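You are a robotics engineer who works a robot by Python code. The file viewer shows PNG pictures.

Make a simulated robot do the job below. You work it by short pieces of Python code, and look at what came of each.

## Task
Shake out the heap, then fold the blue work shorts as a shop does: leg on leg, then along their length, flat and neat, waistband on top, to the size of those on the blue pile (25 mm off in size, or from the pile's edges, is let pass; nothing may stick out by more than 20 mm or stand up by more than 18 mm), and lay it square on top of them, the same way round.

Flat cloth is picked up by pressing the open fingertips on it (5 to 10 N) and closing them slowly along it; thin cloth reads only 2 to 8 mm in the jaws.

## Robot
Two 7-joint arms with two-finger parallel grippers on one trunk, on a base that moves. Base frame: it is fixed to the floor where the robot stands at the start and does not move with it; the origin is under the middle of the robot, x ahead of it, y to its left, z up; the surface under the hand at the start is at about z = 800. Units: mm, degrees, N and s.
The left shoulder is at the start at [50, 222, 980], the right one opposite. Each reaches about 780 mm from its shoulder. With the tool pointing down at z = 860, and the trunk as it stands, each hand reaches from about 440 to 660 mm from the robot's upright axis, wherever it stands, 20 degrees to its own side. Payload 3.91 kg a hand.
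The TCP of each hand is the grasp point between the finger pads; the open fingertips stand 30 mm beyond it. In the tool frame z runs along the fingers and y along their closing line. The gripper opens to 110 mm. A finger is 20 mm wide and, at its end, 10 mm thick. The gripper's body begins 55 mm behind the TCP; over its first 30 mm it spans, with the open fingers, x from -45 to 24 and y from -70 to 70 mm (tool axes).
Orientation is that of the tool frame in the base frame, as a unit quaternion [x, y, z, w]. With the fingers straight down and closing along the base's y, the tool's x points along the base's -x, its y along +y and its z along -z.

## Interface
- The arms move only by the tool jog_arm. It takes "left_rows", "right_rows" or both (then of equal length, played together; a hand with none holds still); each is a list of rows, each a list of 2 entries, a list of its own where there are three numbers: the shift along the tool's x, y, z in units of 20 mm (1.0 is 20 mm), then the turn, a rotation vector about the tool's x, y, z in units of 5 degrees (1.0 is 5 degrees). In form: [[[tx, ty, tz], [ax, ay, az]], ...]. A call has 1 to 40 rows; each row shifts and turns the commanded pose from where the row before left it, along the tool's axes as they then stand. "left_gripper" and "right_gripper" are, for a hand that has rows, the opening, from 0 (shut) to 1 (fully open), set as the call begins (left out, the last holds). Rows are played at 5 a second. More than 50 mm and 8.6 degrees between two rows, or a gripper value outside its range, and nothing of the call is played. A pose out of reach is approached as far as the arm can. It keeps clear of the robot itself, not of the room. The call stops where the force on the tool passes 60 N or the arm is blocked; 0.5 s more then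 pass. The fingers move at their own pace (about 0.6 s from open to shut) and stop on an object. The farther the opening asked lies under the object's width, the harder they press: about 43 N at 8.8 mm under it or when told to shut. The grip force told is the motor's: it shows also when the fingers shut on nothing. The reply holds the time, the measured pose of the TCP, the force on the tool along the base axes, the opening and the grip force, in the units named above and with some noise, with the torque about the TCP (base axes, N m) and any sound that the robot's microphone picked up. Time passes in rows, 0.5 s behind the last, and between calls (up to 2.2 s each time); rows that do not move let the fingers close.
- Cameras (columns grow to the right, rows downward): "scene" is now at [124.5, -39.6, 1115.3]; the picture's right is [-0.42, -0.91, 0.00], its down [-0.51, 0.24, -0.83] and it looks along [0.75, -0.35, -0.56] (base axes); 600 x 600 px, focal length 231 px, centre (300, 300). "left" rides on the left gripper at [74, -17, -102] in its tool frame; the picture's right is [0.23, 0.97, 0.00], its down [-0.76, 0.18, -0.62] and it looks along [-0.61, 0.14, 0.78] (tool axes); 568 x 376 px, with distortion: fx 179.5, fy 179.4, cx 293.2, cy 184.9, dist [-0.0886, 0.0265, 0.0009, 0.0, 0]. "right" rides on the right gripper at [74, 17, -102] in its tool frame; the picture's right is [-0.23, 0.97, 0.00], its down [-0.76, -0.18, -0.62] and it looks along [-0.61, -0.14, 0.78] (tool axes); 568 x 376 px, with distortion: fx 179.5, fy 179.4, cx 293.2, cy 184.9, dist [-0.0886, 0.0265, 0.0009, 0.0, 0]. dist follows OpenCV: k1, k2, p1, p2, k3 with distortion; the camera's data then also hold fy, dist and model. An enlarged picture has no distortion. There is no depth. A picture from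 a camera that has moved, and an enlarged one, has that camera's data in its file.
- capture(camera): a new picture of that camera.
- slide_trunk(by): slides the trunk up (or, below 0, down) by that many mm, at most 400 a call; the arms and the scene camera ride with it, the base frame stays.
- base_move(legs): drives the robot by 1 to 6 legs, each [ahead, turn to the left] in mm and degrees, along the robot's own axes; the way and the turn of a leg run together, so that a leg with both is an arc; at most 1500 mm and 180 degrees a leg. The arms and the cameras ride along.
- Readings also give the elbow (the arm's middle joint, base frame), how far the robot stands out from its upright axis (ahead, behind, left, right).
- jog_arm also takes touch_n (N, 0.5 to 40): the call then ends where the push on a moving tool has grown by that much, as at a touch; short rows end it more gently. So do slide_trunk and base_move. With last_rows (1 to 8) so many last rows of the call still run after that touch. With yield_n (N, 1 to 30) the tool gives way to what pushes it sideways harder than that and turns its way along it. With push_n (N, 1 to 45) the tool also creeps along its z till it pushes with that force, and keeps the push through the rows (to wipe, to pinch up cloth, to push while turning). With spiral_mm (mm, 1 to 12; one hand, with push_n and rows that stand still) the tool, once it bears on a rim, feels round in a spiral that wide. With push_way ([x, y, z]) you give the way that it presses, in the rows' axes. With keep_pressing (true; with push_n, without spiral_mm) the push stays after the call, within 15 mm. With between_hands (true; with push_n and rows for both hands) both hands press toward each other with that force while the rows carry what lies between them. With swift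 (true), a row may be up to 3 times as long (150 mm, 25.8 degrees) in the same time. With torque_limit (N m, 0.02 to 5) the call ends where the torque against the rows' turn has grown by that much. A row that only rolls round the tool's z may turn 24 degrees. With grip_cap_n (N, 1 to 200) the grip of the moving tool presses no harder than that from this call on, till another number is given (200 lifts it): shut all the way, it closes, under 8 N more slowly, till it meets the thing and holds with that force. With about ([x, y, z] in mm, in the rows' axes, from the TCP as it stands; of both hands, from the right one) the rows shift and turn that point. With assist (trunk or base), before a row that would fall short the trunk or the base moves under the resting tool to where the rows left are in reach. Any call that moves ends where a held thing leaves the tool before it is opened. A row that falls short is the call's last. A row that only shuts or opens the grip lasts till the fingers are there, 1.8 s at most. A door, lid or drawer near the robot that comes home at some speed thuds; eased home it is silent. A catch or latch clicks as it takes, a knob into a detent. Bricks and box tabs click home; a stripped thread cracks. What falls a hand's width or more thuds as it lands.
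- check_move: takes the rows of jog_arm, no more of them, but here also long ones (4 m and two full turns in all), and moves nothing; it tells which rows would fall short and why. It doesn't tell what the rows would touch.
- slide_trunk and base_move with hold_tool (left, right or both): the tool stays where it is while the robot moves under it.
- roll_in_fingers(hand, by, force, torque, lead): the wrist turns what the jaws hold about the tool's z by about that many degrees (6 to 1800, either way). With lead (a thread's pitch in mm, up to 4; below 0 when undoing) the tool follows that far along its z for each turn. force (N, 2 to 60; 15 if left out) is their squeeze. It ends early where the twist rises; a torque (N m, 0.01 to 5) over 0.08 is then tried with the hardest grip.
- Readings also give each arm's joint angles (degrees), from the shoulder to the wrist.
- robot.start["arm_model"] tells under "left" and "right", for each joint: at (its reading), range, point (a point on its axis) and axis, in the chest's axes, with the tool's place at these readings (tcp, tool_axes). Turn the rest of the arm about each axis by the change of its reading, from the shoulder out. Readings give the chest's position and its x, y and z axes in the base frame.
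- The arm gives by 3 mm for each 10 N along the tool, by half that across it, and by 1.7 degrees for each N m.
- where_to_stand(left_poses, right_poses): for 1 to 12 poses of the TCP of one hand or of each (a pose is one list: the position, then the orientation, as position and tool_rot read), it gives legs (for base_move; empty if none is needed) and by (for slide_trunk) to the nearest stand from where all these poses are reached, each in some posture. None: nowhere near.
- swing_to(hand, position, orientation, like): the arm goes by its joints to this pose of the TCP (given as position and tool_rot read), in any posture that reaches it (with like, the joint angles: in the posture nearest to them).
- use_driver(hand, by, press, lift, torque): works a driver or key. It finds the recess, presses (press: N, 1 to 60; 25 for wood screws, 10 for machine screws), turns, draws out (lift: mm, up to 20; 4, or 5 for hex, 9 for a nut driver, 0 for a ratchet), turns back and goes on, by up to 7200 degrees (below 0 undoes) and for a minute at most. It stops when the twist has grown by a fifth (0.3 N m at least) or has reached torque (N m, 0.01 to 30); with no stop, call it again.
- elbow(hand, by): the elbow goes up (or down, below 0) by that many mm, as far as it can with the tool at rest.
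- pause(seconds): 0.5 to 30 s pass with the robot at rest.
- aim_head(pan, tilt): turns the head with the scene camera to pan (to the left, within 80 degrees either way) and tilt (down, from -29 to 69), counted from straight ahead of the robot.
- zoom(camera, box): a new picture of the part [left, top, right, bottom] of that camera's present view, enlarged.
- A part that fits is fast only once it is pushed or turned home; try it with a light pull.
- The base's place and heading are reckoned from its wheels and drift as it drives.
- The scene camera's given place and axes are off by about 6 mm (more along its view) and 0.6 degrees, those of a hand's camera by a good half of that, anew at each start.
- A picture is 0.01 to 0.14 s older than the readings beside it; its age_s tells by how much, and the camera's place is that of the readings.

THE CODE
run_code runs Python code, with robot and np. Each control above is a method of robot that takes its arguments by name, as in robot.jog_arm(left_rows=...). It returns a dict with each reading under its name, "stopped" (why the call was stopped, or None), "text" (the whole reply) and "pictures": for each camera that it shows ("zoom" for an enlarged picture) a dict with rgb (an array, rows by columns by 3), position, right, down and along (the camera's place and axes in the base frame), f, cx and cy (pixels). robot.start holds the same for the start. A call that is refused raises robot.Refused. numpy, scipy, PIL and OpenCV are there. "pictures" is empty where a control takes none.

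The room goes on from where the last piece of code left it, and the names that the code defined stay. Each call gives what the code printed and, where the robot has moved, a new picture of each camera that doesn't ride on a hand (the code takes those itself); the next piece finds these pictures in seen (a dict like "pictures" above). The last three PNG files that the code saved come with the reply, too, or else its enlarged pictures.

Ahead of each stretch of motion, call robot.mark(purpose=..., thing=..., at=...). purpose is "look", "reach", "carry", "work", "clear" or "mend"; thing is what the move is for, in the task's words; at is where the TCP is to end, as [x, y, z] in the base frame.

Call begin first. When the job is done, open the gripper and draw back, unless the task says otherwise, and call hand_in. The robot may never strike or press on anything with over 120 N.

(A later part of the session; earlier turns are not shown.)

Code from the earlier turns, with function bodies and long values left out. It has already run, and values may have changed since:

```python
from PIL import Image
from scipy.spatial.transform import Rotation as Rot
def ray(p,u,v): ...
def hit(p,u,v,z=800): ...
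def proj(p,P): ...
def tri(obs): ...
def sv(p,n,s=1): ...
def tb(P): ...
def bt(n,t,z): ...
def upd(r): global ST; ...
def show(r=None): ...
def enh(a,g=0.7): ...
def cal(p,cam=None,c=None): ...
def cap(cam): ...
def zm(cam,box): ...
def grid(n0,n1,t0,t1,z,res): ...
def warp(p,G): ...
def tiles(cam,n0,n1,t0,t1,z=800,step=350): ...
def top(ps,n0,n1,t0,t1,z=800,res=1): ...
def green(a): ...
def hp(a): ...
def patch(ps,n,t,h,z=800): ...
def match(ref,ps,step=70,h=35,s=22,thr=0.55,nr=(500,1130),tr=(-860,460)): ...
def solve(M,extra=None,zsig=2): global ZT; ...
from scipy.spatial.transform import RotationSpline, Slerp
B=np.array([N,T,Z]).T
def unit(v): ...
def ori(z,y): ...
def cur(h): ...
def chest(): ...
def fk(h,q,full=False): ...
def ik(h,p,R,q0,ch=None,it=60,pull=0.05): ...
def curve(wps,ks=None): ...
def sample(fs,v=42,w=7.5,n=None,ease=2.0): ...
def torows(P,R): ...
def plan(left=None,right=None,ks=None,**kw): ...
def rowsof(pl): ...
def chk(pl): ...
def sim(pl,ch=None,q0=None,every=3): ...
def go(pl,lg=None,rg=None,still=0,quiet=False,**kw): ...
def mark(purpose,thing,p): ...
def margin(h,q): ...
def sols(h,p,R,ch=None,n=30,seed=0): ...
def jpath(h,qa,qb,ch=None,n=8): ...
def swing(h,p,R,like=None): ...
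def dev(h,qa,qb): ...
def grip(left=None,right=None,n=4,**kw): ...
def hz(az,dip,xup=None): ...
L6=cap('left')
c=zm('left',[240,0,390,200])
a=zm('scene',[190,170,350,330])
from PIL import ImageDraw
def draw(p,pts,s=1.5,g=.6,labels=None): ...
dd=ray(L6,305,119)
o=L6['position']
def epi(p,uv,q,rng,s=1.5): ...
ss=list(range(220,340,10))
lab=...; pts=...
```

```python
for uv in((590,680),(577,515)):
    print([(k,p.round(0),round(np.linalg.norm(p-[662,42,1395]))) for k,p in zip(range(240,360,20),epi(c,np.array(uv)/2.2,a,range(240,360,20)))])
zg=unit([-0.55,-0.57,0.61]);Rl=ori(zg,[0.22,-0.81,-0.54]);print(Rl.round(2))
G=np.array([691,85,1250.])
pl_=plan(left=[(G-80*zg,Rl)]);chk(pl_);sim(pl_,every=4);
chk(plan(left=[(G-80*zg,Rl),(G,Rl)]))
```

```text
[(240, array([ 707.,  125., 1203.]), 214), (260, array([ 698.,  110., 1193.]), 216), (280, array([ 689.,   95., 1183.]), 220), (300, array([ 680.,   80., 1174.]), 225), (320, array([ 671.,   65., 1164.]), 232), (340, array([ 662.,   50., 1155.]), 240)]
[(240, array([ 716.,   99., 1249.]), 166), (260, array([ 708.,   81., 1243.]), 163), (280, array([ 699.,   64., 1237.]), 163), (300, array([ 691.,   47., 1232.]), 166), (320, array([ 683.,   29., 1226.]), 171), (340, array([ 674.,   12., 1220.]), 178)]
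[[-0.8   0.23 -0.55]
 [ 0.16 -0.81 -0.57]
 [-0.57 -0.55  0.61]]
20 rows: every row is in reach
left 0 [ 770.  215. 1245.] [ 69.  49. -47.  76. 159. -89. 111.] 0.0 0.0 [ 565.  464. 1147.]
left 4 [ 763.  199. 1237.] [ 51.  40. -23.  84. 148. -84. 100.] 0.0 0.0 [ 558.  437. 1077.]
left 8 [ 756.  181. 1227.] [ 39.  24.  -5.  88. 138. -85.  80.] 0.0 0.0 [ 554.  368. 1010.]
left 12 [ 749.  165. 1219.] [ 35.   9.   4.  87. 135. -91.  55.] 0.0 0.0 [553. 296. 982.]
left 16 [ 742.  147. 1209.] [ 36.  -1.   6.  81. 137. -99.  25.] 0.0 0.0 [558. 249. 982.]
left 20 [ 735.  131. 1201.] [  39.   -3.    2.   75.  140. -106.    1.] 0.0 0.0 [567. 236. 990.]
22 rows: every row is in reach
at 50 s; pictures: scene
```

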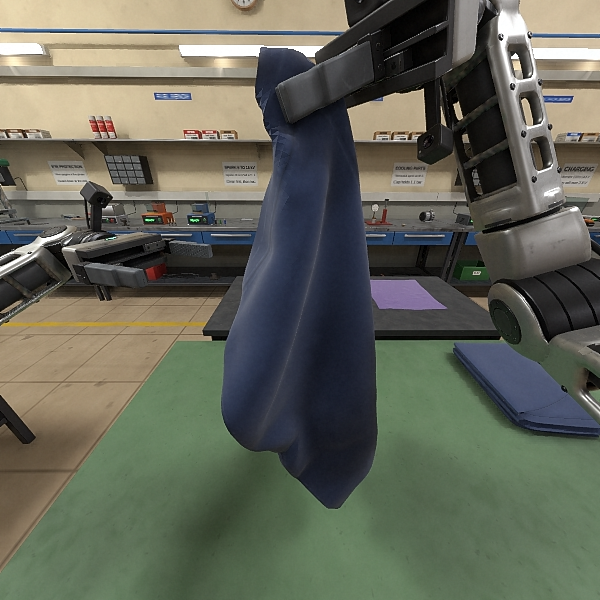

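```python
mark('reach','waistband corner of the blue work shorts',G)
go(plan(left=[(G-80*zg,Rl)]),lg=0.5)
L7=cap('left');c7=zm('left',[190,40,430,240]);a7=zm('scene',[160,180,340,360])
draw(L7,[G,(713,95,1248),(675,90,1237)],2).save('a.png');draw(c7,[G,(713,95,1248),(675,90,1237)],2).save('b.png');draw(a7,[G,(713,95,1248),(675,90,1237)]).save('c.png')
```

```text
left at [ 735.   130.2 1201.7] err [ 0.  -0.4  0.5] 0.2 F [-3.8, 2.5, -0.3] open 55.0 grip 0.0 q [  39.   -1.   -1.   75.  143. -104.   -0.]
rows 20 t 54.4 stopped None ["left joints allow a turn about the tool's z of: [180.0, -190.0]"]
at 55 s; pictures: scene, a.png, b.png, c.png
```

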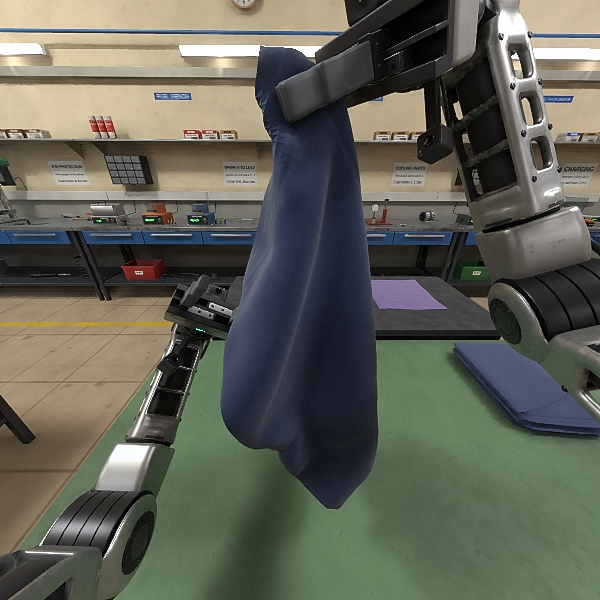

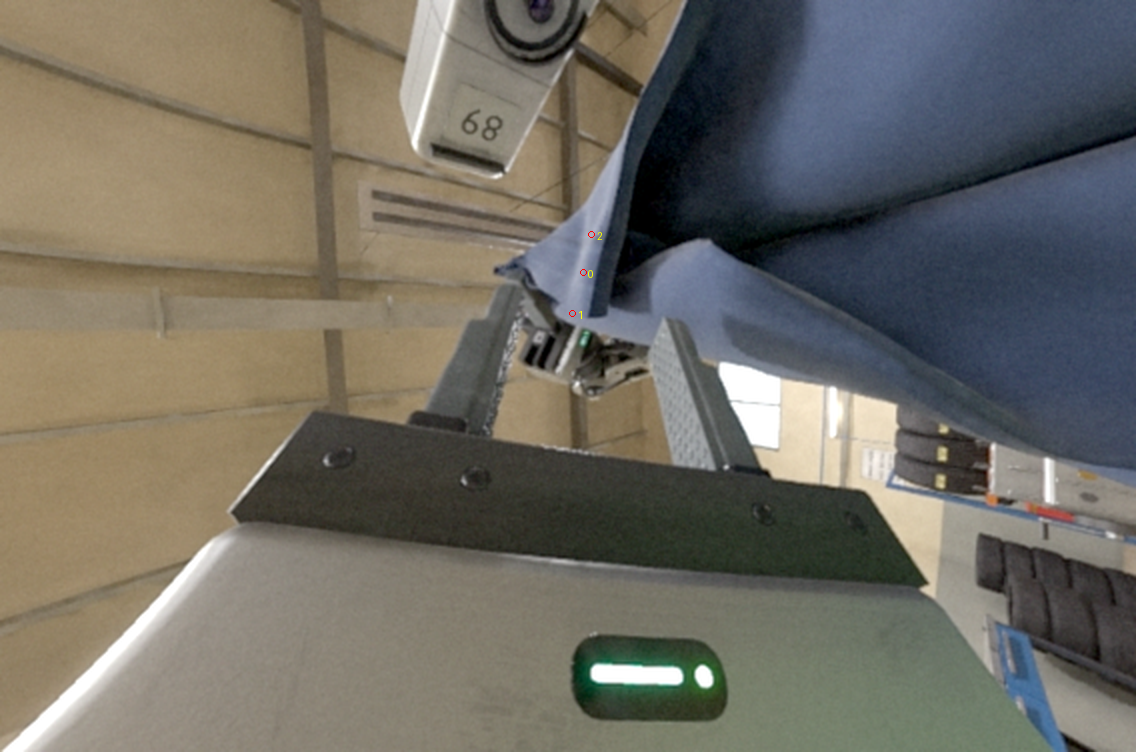

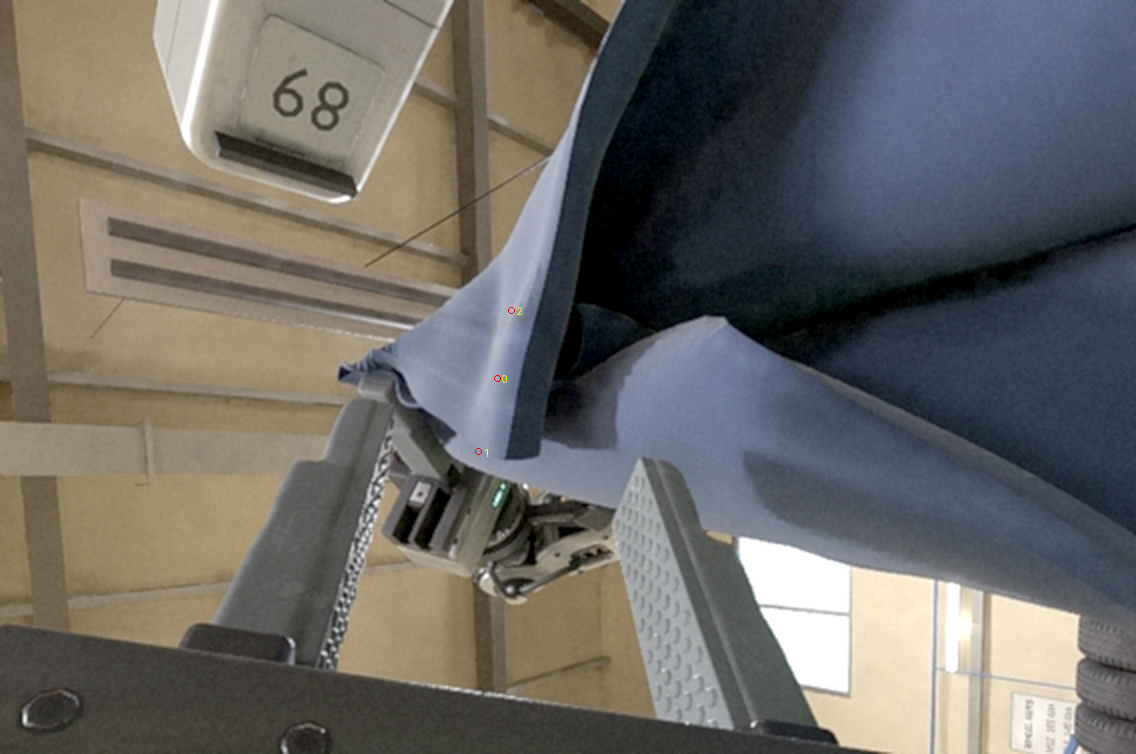

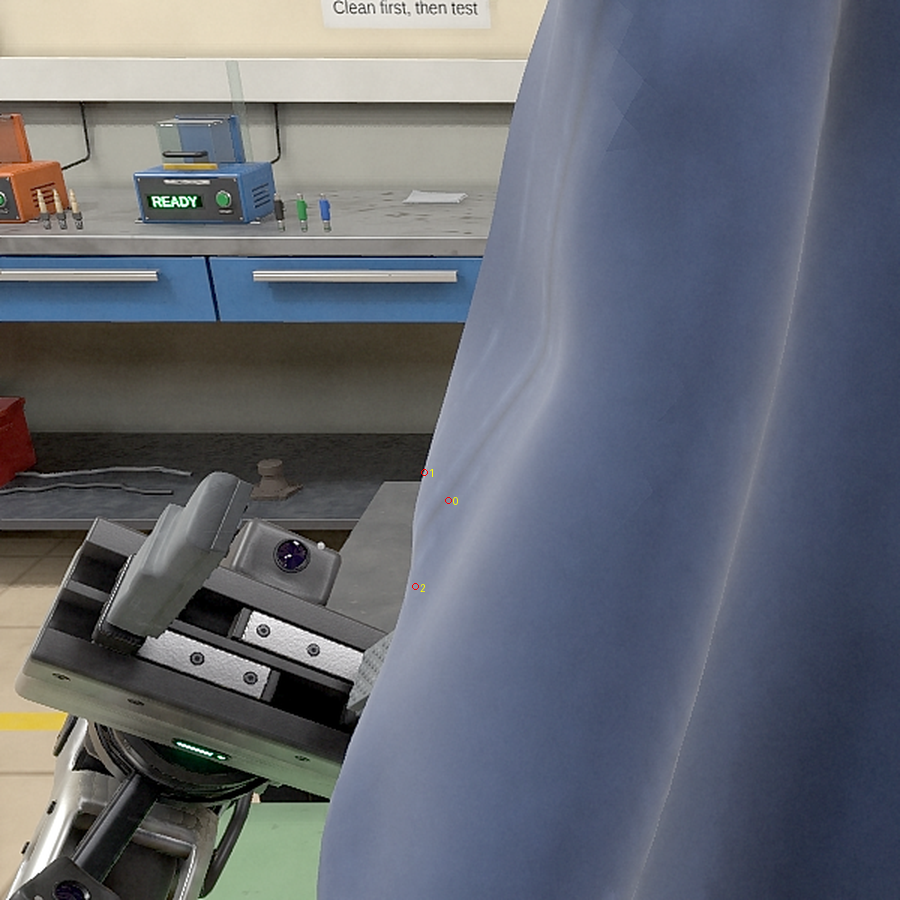

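```python
pL,RL=cur('left')
for n,(u1,u2) in dict(corner=((584,514),(507,458)),seamend=((672,552),(552,250)),other=((590,680),(715,318))).items():
    X,e=tri([(c,u1[0]/2.2,u1[1]/2.2),(c7,u2[0]/2,u2[1]/2)]);print(n,tb(X).round(0),np.round(e,1),'tool',(RL.T@(tb(X)-pL)).round(0))
```

```text
corner [ 712.   88. 1246.] [3.3 3.3] tool [-14.   4.  63.]
seamend [ 659.   77. 1232.] [1.8 1.8] tool [35.  9. 91.]
other [ 688.   87. 1179.] [2.6 2.6] tool [44. 37. 36.]
at 55 s; pictures: none, as the robot has not moved
```

```python
G2=pL+RL@[0,2,86]
go(plan(left=[(G2,RL)],v=20),lg=0.32)
c8=zm('left',[190,40,430,240]);a8=zm('scene',[160,180,340,360])
draw(c8,[],2).save('b.png');draw(a8,[]).save('c.png')
```

```text
left at [ 687.4   79.5 1253.2] err [-0.8  0.   0.2] 0.1 F [-3.9, 3.6, 0.2] open 34.9 grip 0.0 q [ 35.  -6.  -5.  92. 138. -91.   5.]
rows 7 t 56.3 stopped None ["left joints allow a turn about the tool's z of: [80.0, -180.0]"]
at 58 s; pictures: scene, b.png, c.png
```

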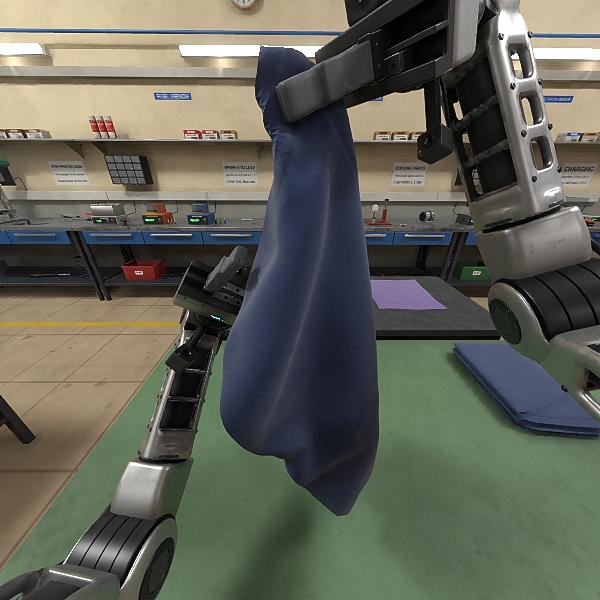

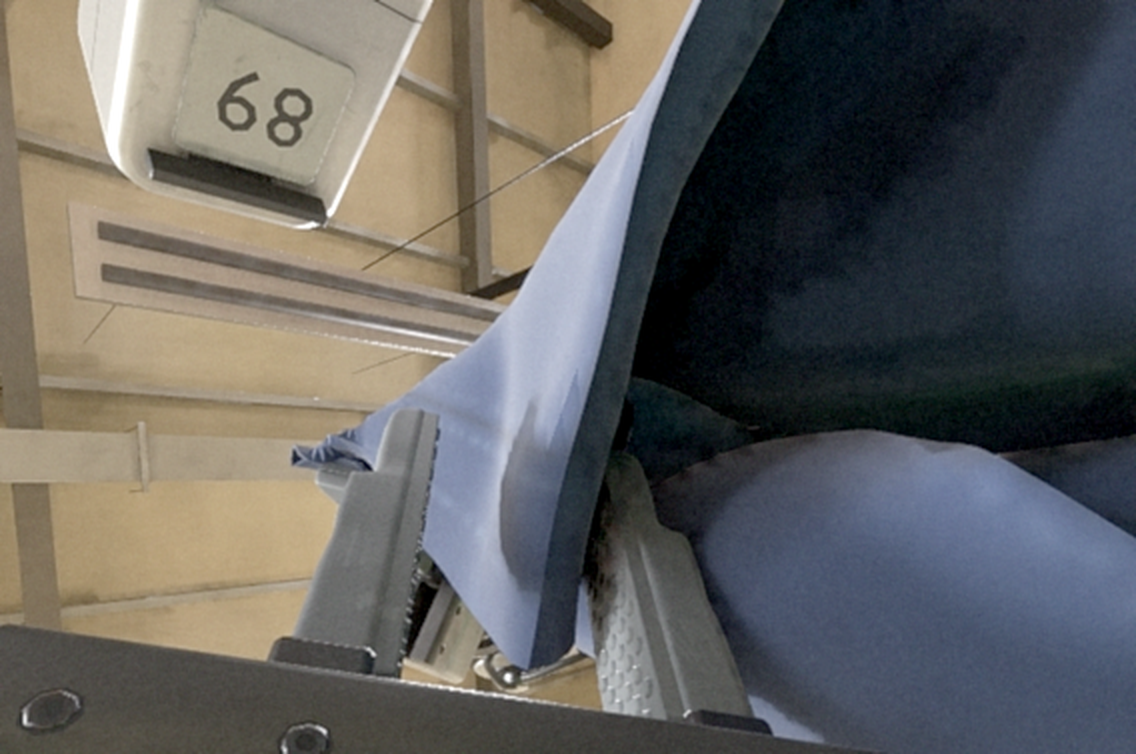

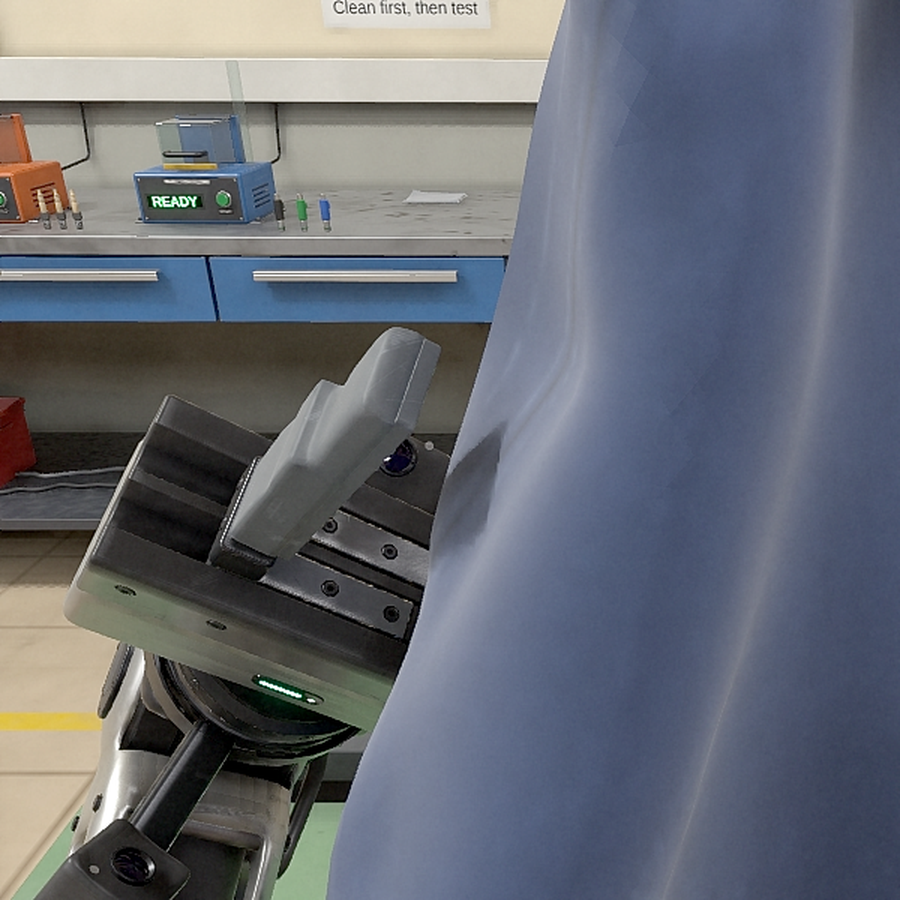

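```python
mark('work','waistband corner of the blue work shorts',G2)
grip(left=0)
def tipw(tip,R,d=25): return (np.array(tip,float)-d*R[:,2],R)
RLf=ori([0.15,-0.9,-0.4],[1,0.15,0])
RLm=Slerp([0,1],Rot.from_matrix([cur('left')[1],RLf]))(0.5).as_matrix()
pl_=plan(left=[tipw([705,95,1355],RLm),tipw([735,90,1460],RLf)],right=[tipw([690,10,1420],hz(105,25)),tipw([725,-15,1430],hz(88,25))],ks=[0,.5,1],ease=3)
chk(pl_);sim(pl_,every=4)
tips={h:pl_[h][0]+25*pl_[h][1].as_matrix()[:,:,2] for h in pl_};print(np.linalg.norm(tips['left']-tips['right'],axis=1).round(0))
```

```text
left at [ 687.9   79.8 1252.8] F [-4.4, 3.2, 0.8] open 3.2 grip 43.2
t 59.4 None ['left_mean force: [-4.32, 2.97, 0.77]', 'right_mean force: [0.04, -2.06, -2.7]']
16 rows: every row is in reach
left 0 [ 688.   80. 1253.] [ 35.  -6.  -6.  91. 139. -91.   4.] 0.0 0.0 [552. 220. 979.]
left 4 [ 699.  101. 1289.] [ 46.   3.  -4.  91. 135. -91.   3.] 0.0 0.0 [ 593.  264. 1017.]
left 8 [ 715.  118. 1354.] [ 65.  14.  -7.  89. 125. -93.   0.] 0.0 0.0 [ 636.  320. 1104.]
left 12 [ 726.  117. 1425.] [ 86.  22. -17.  83. 114. -93.  -4.] 0.0 0.0 [ 645.  355. 1211.]
left 16 [ 731.  113. 1470.] [101.  25. -28.  79. 108. -93.  -8.] 0.0 0.0 [ 630.  369. 1280.]
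right 0 [ 675.   20. 1401.] [  92.    8.  -26.   73.  125. -104.  -29.] 0.0 0.0 [ 657. -227. 1235.]
right 4 [ 682.    7. 1415.] [ 95.  14. -30.  74. 127. -99. -27.] 0.0 0.0 [ 651. -255. 1250.]
right 8 [ 696.  -12. 1431.] [ 97.  19. -31.  77. 124. -95. -22.] 0.0 0.0 [ 641. -284. 1261.]
right 12 [ 713.  -29. 1439.] [ 99.  24. -33.  79. 120. -91. -17.] 0.0 0.0 [ 631. -308. 1268.]
right 16 [ 724.  -38. 1441.] [100.  27. -35.  80. 118. -89. -15.] 0.0 0.0 [ 625. -320. 1271.]
[126. 125. 124. 121. 119. 117. 115. 112. 108. 104. 101. 100. 100. 103. 106. 109. 110.]
at 60 s; pictures: scene
```

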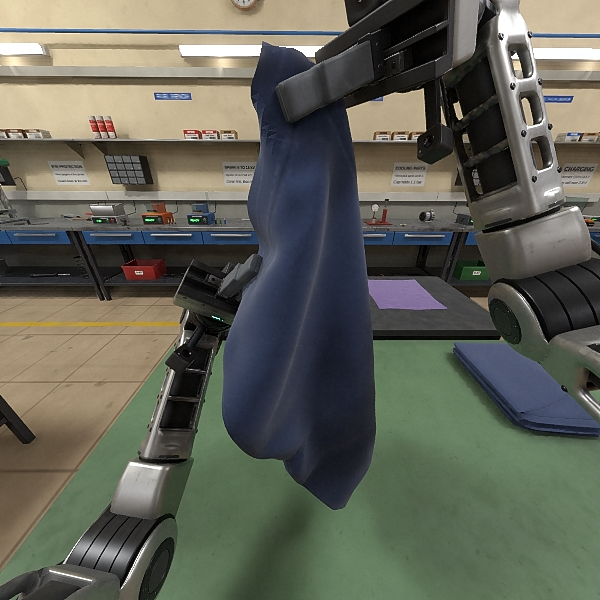

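```python
mark('work','shake out the blue work shorts',pl_['left'][0][-1])
go(pl_)
```

```text
left at [ 730.8  111.4 1469.4] err [-0.5 -1.2 -0.6] 0.5 F [-2.9, 0.8, -4.0] open 3.2 grip 43.3 q [  98.   18.  -16.   79.   99. -101.   -6.]
right at [ 724.1  -37.  1441.7] err [-0.1  0.7  1.1] 0.3 F [1.2, 0.0, -2.2] open 5.1 grip 43.4 q [ 96.  20. -24.  80. 109. -96. -12.]
rows 16 t 64.1 stopped None ["left joints allow a turn about the tool's z of: [160.0, -180.0]", "right joints allow a turn about the tool's z of: [210.0, -160.0]"]
at 64 s; pictures: scene
```

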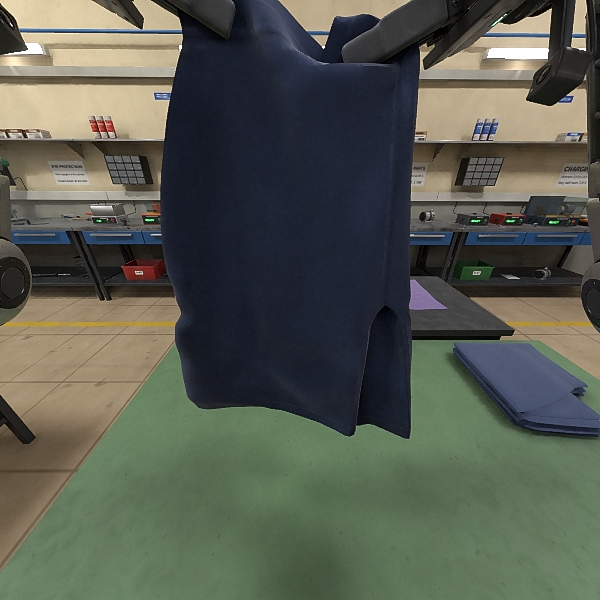

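```python
pR,RR=cur('right')
Rw=hz(75,0)
pl_=plan(right=[(pR-RR[:,2]*70+[0,-20,0],RR),([740,-215,1330],hz(80,12)),([745,-215,1160],Rw)]);chk(pl_);sim(pl_,every=4)
L9=cap('left');R9=cap('right');sv(enh(np.vstack([L9['rgb'],R9['rgb']]),.6),'a.png',1.5)
```

```text
13 rows: every row is in reach
right 0 [ 724.  -37. 1442.] [ 96.  21. -26.  80. 110. -94. -12.] 0.0 0.0 [ 637. -296. 1258.]
right 4 [ 724. -148. 1460.] [ 100.   34.  -25.   72.  121. -102.  -20.] 0.0 0.0 [ 605. -354. 1271.]
right 8 [ 740. -215. 1320.] [ 59.  52.  -9.  94. 127. -85. -32.] 0.0 0.0 [ 531. -425. 1130.]
right 12 [ 745. -215. 1170.] [ 21.  42.   9. 103. 124. -76. -52.] 0.0 0.0 [ 456. -396. 1013.]
right 13 [ 745. -215. 1160.] [ 19.  41.  10. 103. 123. -77. -53.] 0.0 0.0 [ 453. -390. 1005.]
at 68 s; pictures: scene, a.png
```

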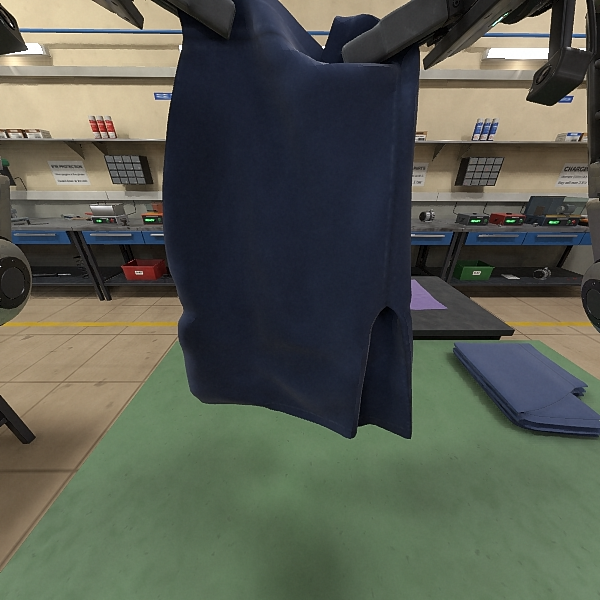

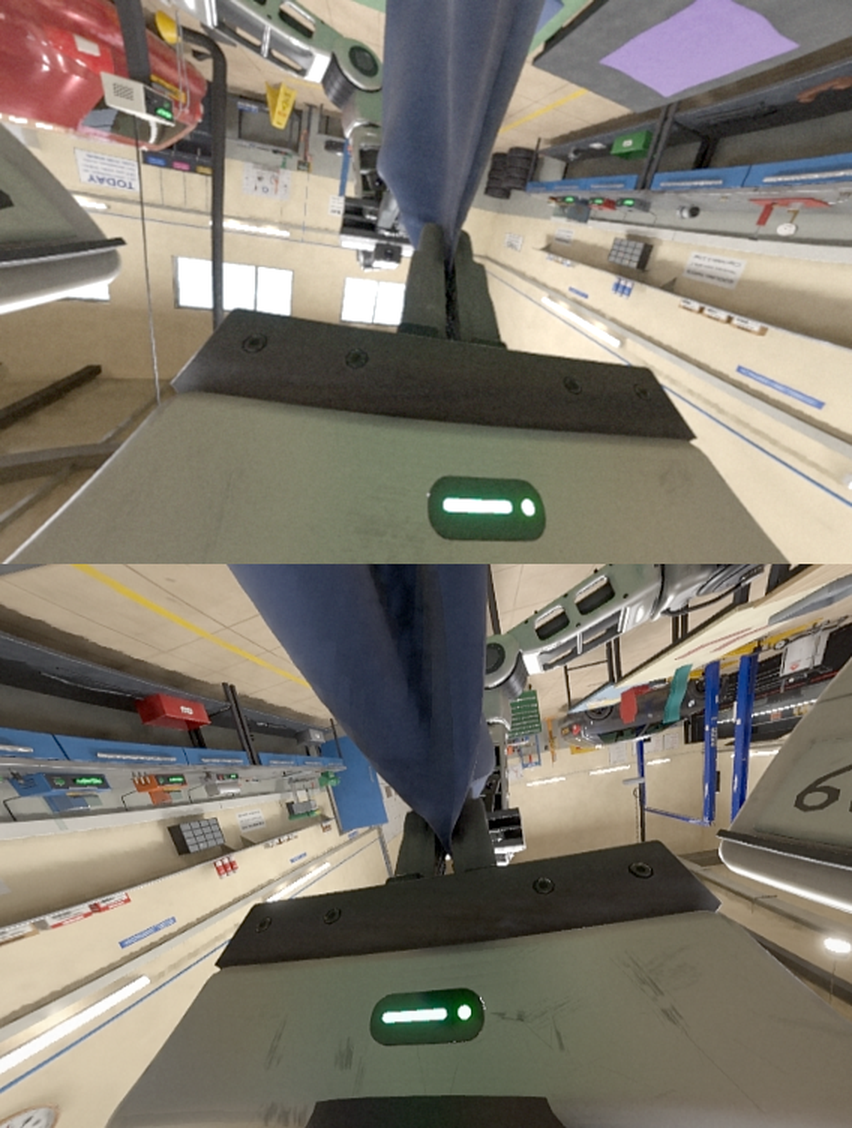

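```python
mark('clear','waistband of the blue work shorts',[745,-190,1140])
grip(right=0.45,n=2)
pR,RR=cur('right')
pl_=plan(right=[(pR-RR[:,2]*60+[0,-20,0],RR),([740,-190,1320],hz(80,12)),([745,-190,1140],Rw)])
mark('reach','other waistband corner of the blue work shorts',[745,-190,1140])
go(pl_)
```

```text
right at [ 723.8  -37.6 1440.5] F [0.2, -3.1, -2.8] open 49.6 grip 0.3
t 68.6 None ['left_mean force: [-2.42, 2.14, -3.7]', 'right_mean force: [0.33, -2.07, -2.78]']
right at [ 744.3 -188.5 1139.2] err [-0.7  1.5 -0.8] 0.5 F [0.9, -2.9, -3.4] open 49.6 grip 0.0 q [ 18.  30.  13. 106. 113. -81. -51.]
rows 13 t 72.0 stopped None ["right joints allow a turn about the tool's z of: [260.0, -120.0]"]
at 72 s; pictures: scene
```

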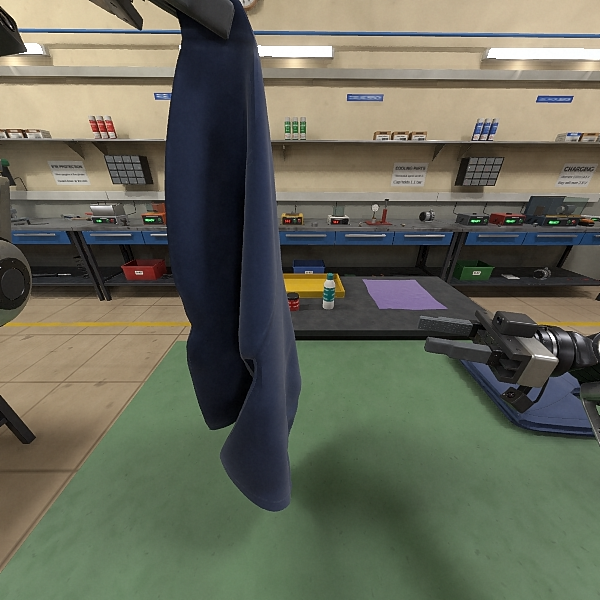

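```python
R10=cap('right');a=zm('scene',[110,150,410,450])
sv(enh(R10['rgb'],.6),'a.png',2);sv(enh(a['rgb'],.55),'b.png',1.5)
```

```text
at 76 s; pictures: a.png, b.png
```

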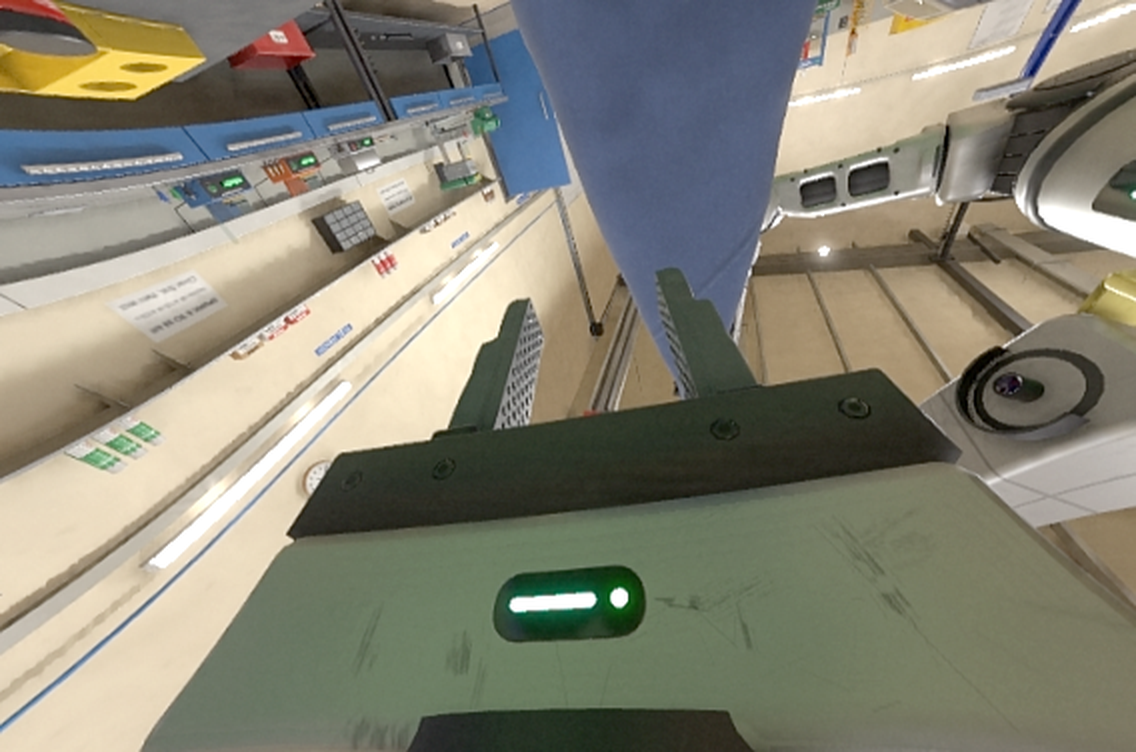

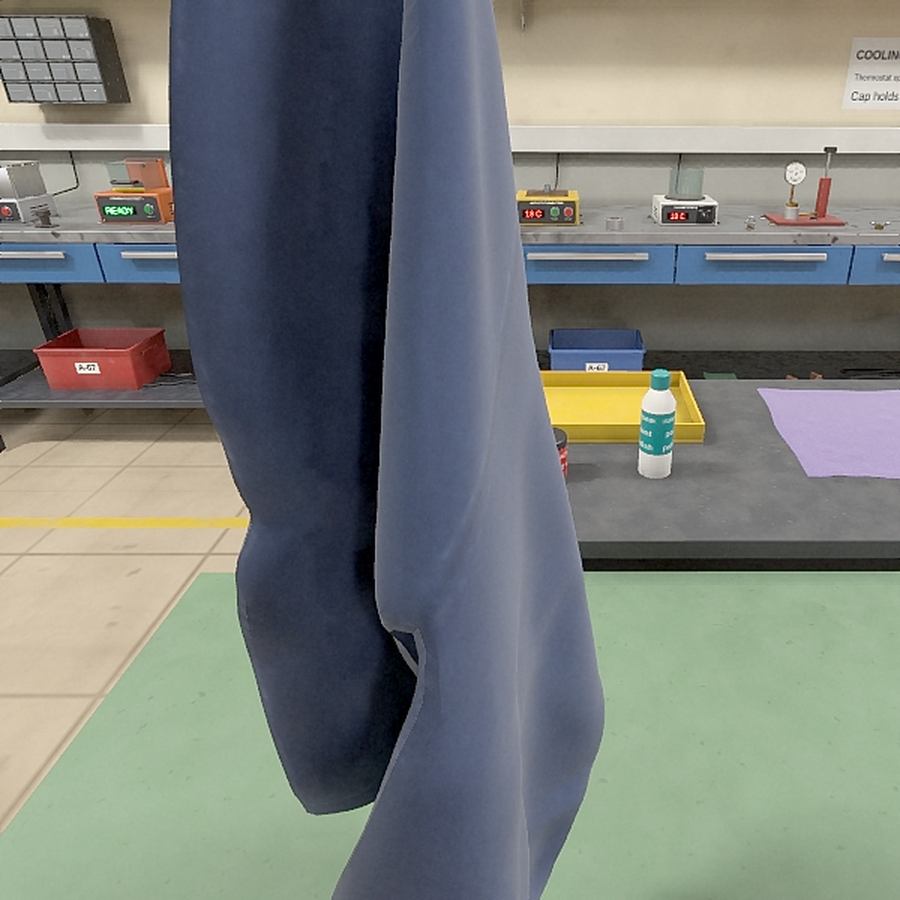

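```python
def roll(R,d): return R@Rot.from_rotvec([0,0,np.radians(d)]).as_matrix()
print(cur('left')[1].round(2))
RLn=roll(hz(-112,22),95);print(RLn.round(2))
pl_=plan(left=[([710,85,1480],RLn)],ease=4);chk(pl_);sim(pl_,every=4);
```

```text
[[-0.06  0.99  0.15]
 [ 0.4   0.16 -0.9 ]
 [-0.91  0.01 -0.4 ]]
[[ 0.91 -0.22 -0.35]
 [-0.4  -0.31 -0.86]
 [ 0.08  0.92 -0.37]]
19 rows: every row is in reach
left 0 [ 731.  112. 1469.] [ 98.  20. -19.  79. 101. -99.  -7.] 0.0 0.0 [ 643.  343. 1270.]
left 4 [ 728.  108. 1471.] [ 98.  23. -23.  79. 108. -93. -22.] 0.0 0.0 [ 638.  357. 1268.]
left 8 [ 722.  101. 1474.] [ 97.  21. -22.  76. 114. -92. -53.] 0.0 0.0 [ 643.  347. 1262.]
left 12 [ 717.   94. 1476.] [ 98.  17. -21.  69. 119. -97. -84.] 0.0 0.0 [ 647.  329. 1269.]
left 16 [ 712.   87. 1479.] [ 103.   13.  -22.   60.  122. -104. -114.] 0.0 0.0 [ 647.  308. 1291.]
left 19 [ 710.   85. 1480.] [ 104.   12.  -24.   57.  124. -106. -123.] 0.0 0.0 [ 645.  305. 1301.]
at 79 s; pictures: scene
```

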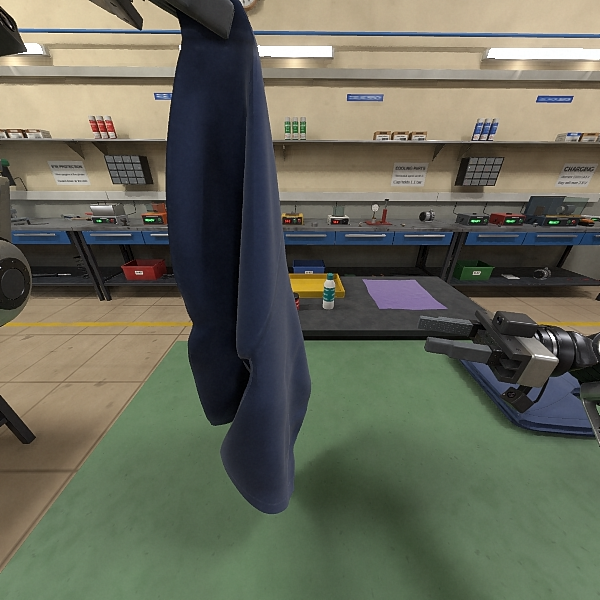

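```python
mark('work','turn the hanging blue work shorts to free the second corner',[710,85,1480])
go(pl_)
```

```text
left at [ 709.3   85.4 1481.1] err [-0.7  0.4  1.1] 0.4 F [1.4, 4.1, -2.7] open 3.2 grip 42.9 q [ 104.   10.  -19.   57.  119. -108. -121.]
rows 19 t 83.5 stopped None ["left joints allow a turn about the tool's z of: [50.0, -310.0]"]
at 84 s; pictures: scene
```

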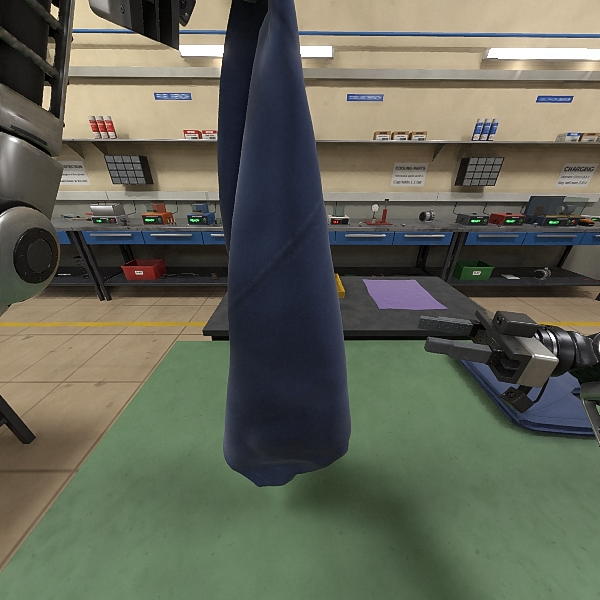

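```python
R10=cap('right');a=zm('scene',[130,150,430,450])
sv(enh(R10['rgb'],.6),'a.png',2);sv(enh(a['rgb'],.55),'b.png',1.5)
```

```text
at 87 s; pictures: a.png, b.png
```

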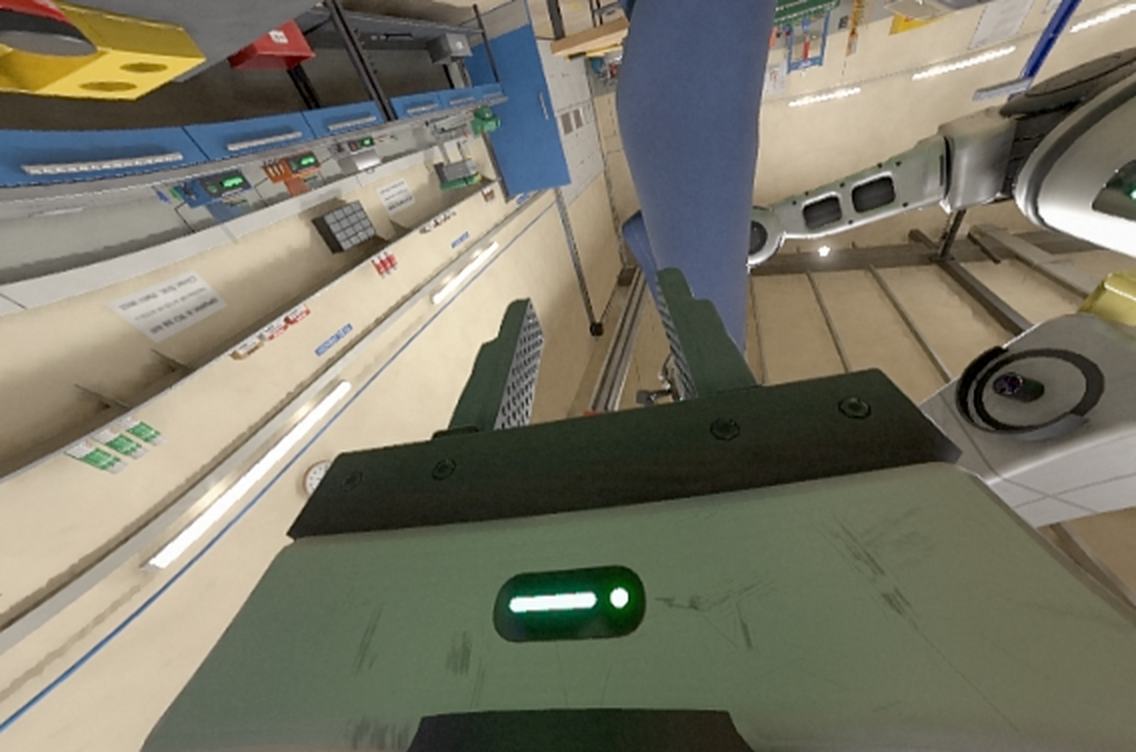

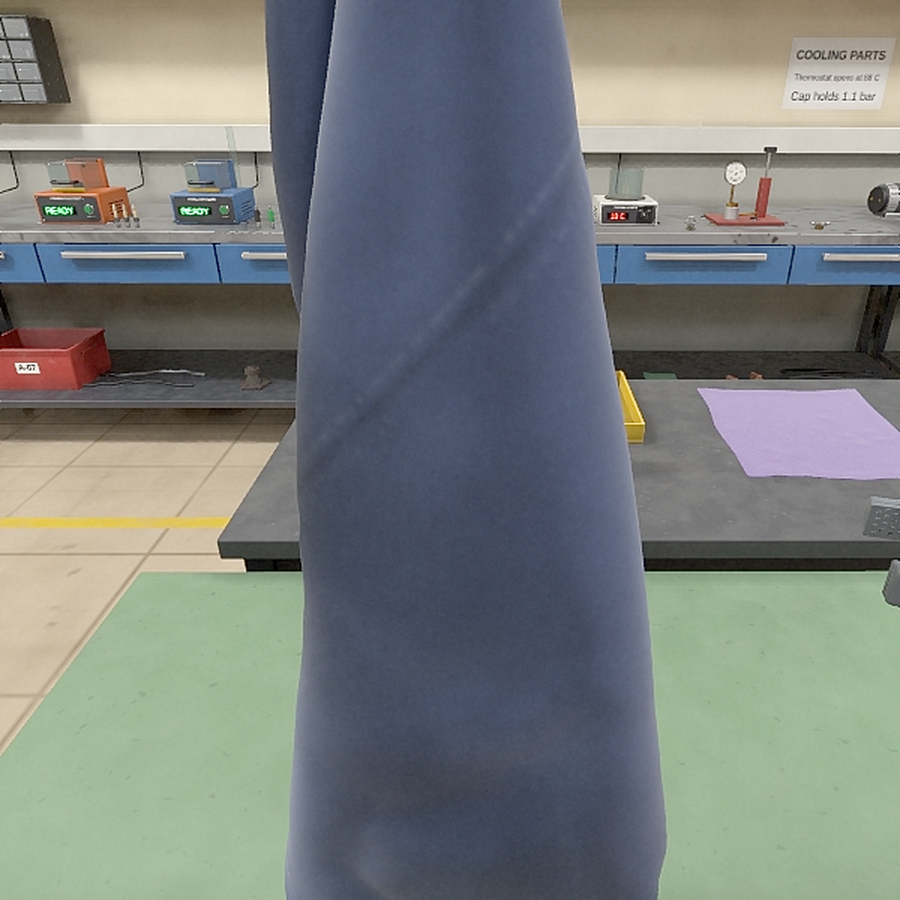

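```python
d=zm('right',[270,0,420,200]);sv(enh(d['rgb'],.6),'a.png',2)
a=zm('scene',[170,0,400,230]);sv(enh(a['rgb'],.55),'b.png',1.5)
L11=cap('left');sv(enh(L11['rgb'],.6),'c.png',2)
```

```text
at 89 s; pictures: a.png, b.png, c.png
```

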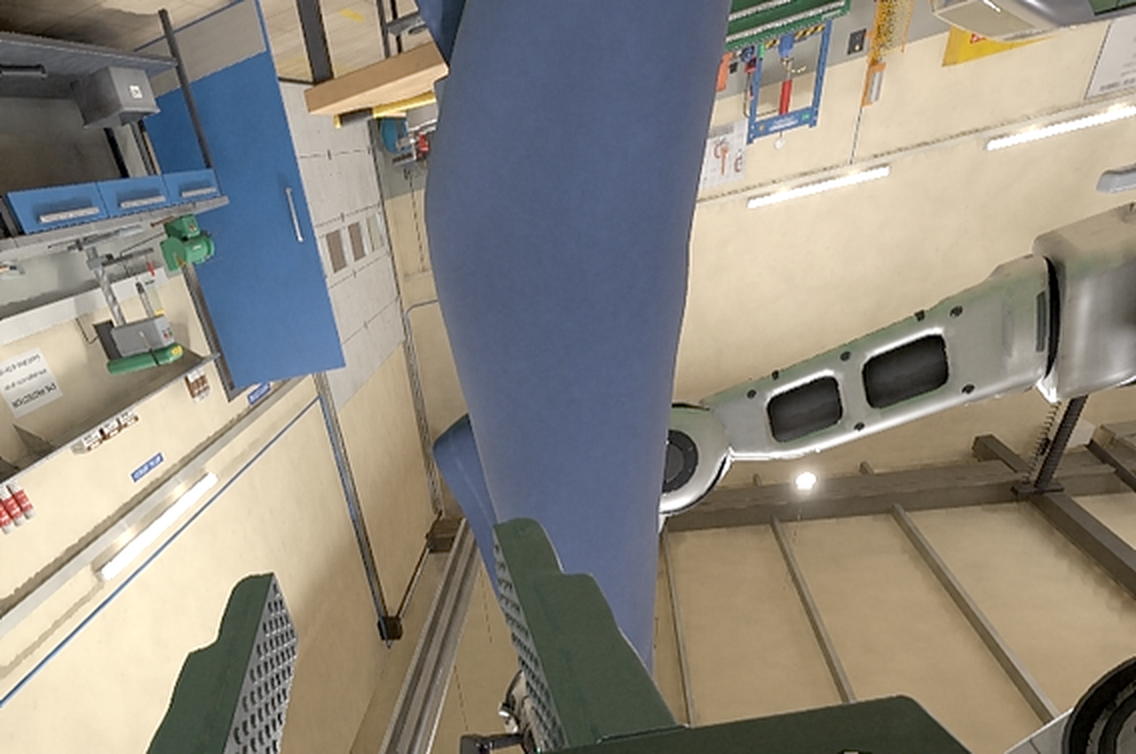

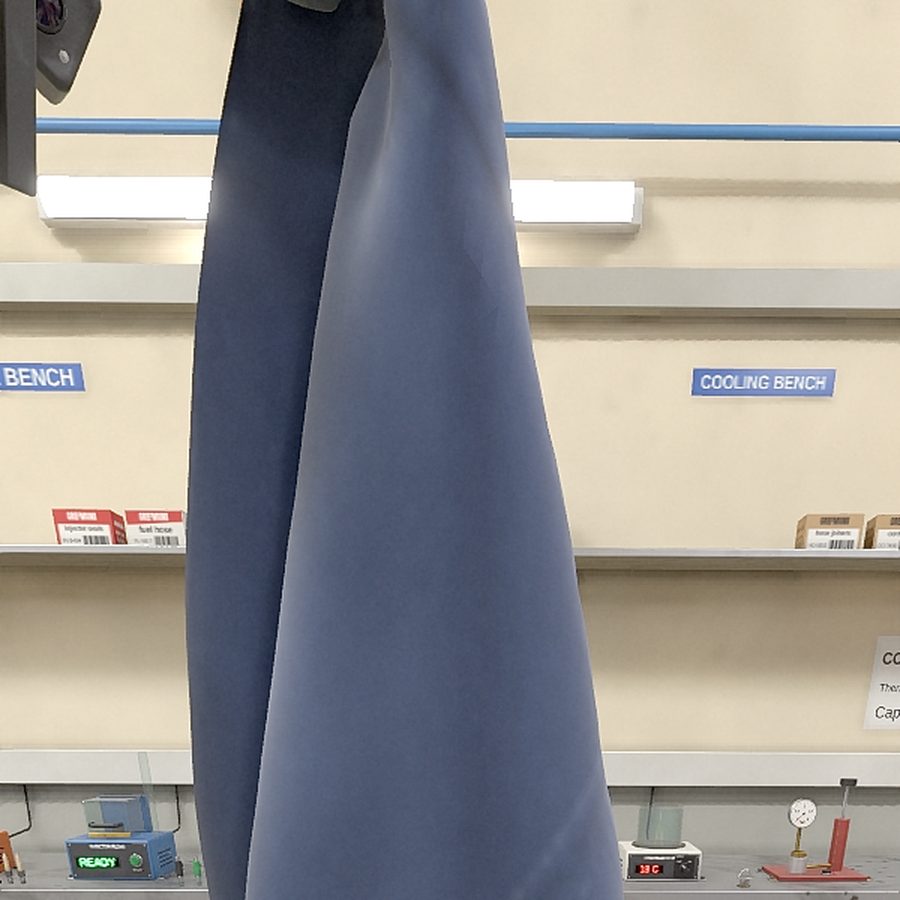

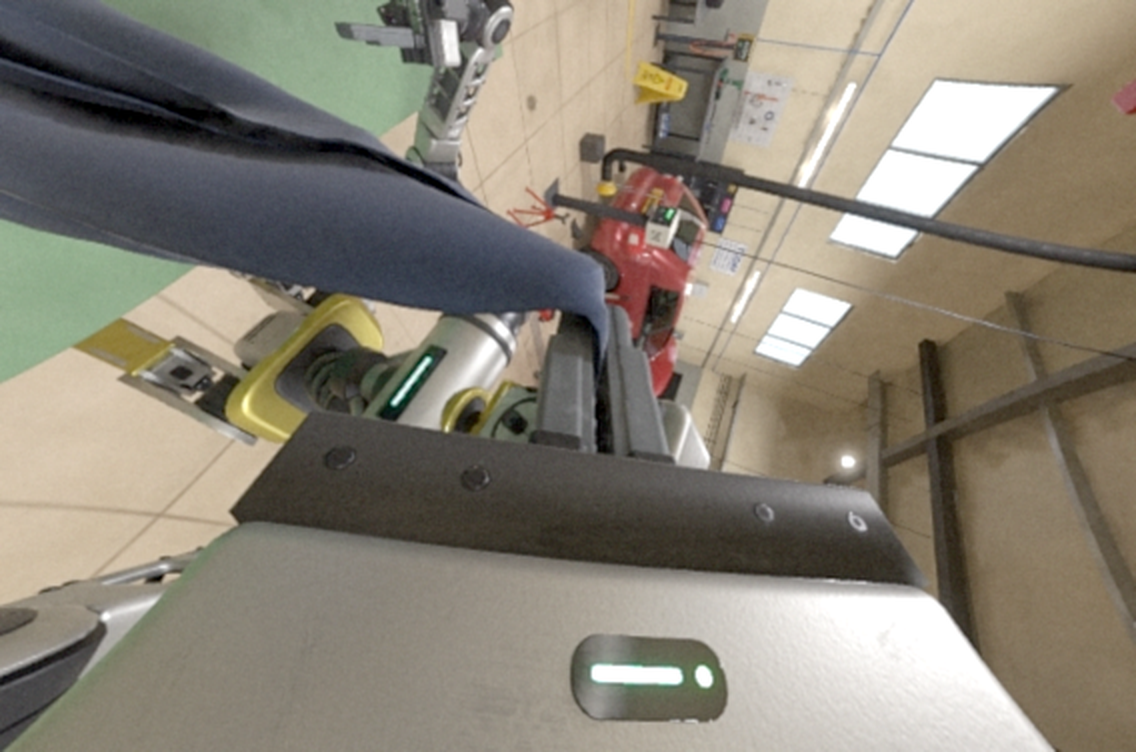

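```python
d=zm('left',[0,0,220,146]);sv(enh(d['rgb'],.45),'a.png',2)
e_=zm('left',[20,120,230,260]);sv(enh(e_['rgb'],.7),'b.png',2)
for uv in((38,172),(60,160),(85,190),(125,221),(114,208),(172,148)):
    print(uv,[tb(hit(L11,*uv,z)).round(0)[:2] for z in(0,100,250)])
```

```text
(38, 172) [array([ 83., 197.]), array([131., 193.]), array([204., 189.])]
(60, 160) [array([79., 99.]), array([127., 102.]), array([200., 107.])]
(85, 190) [array([-134.,  185.]), array([-72., 183.]), array([ 23., 179.])]
(125, 221) [array([-536.,  261.]), array([-447.,  253.]), array([-312.,  242.])]
(114, 208) [array([-378.,  209.]), array([-299.,  205.]), array([-180.,  199.])]
(172, 148) [array([-367., -456.]), array([-289., -416.]), array([-171., -356.])]
at 89 s; pictures: a.png, b.png
```

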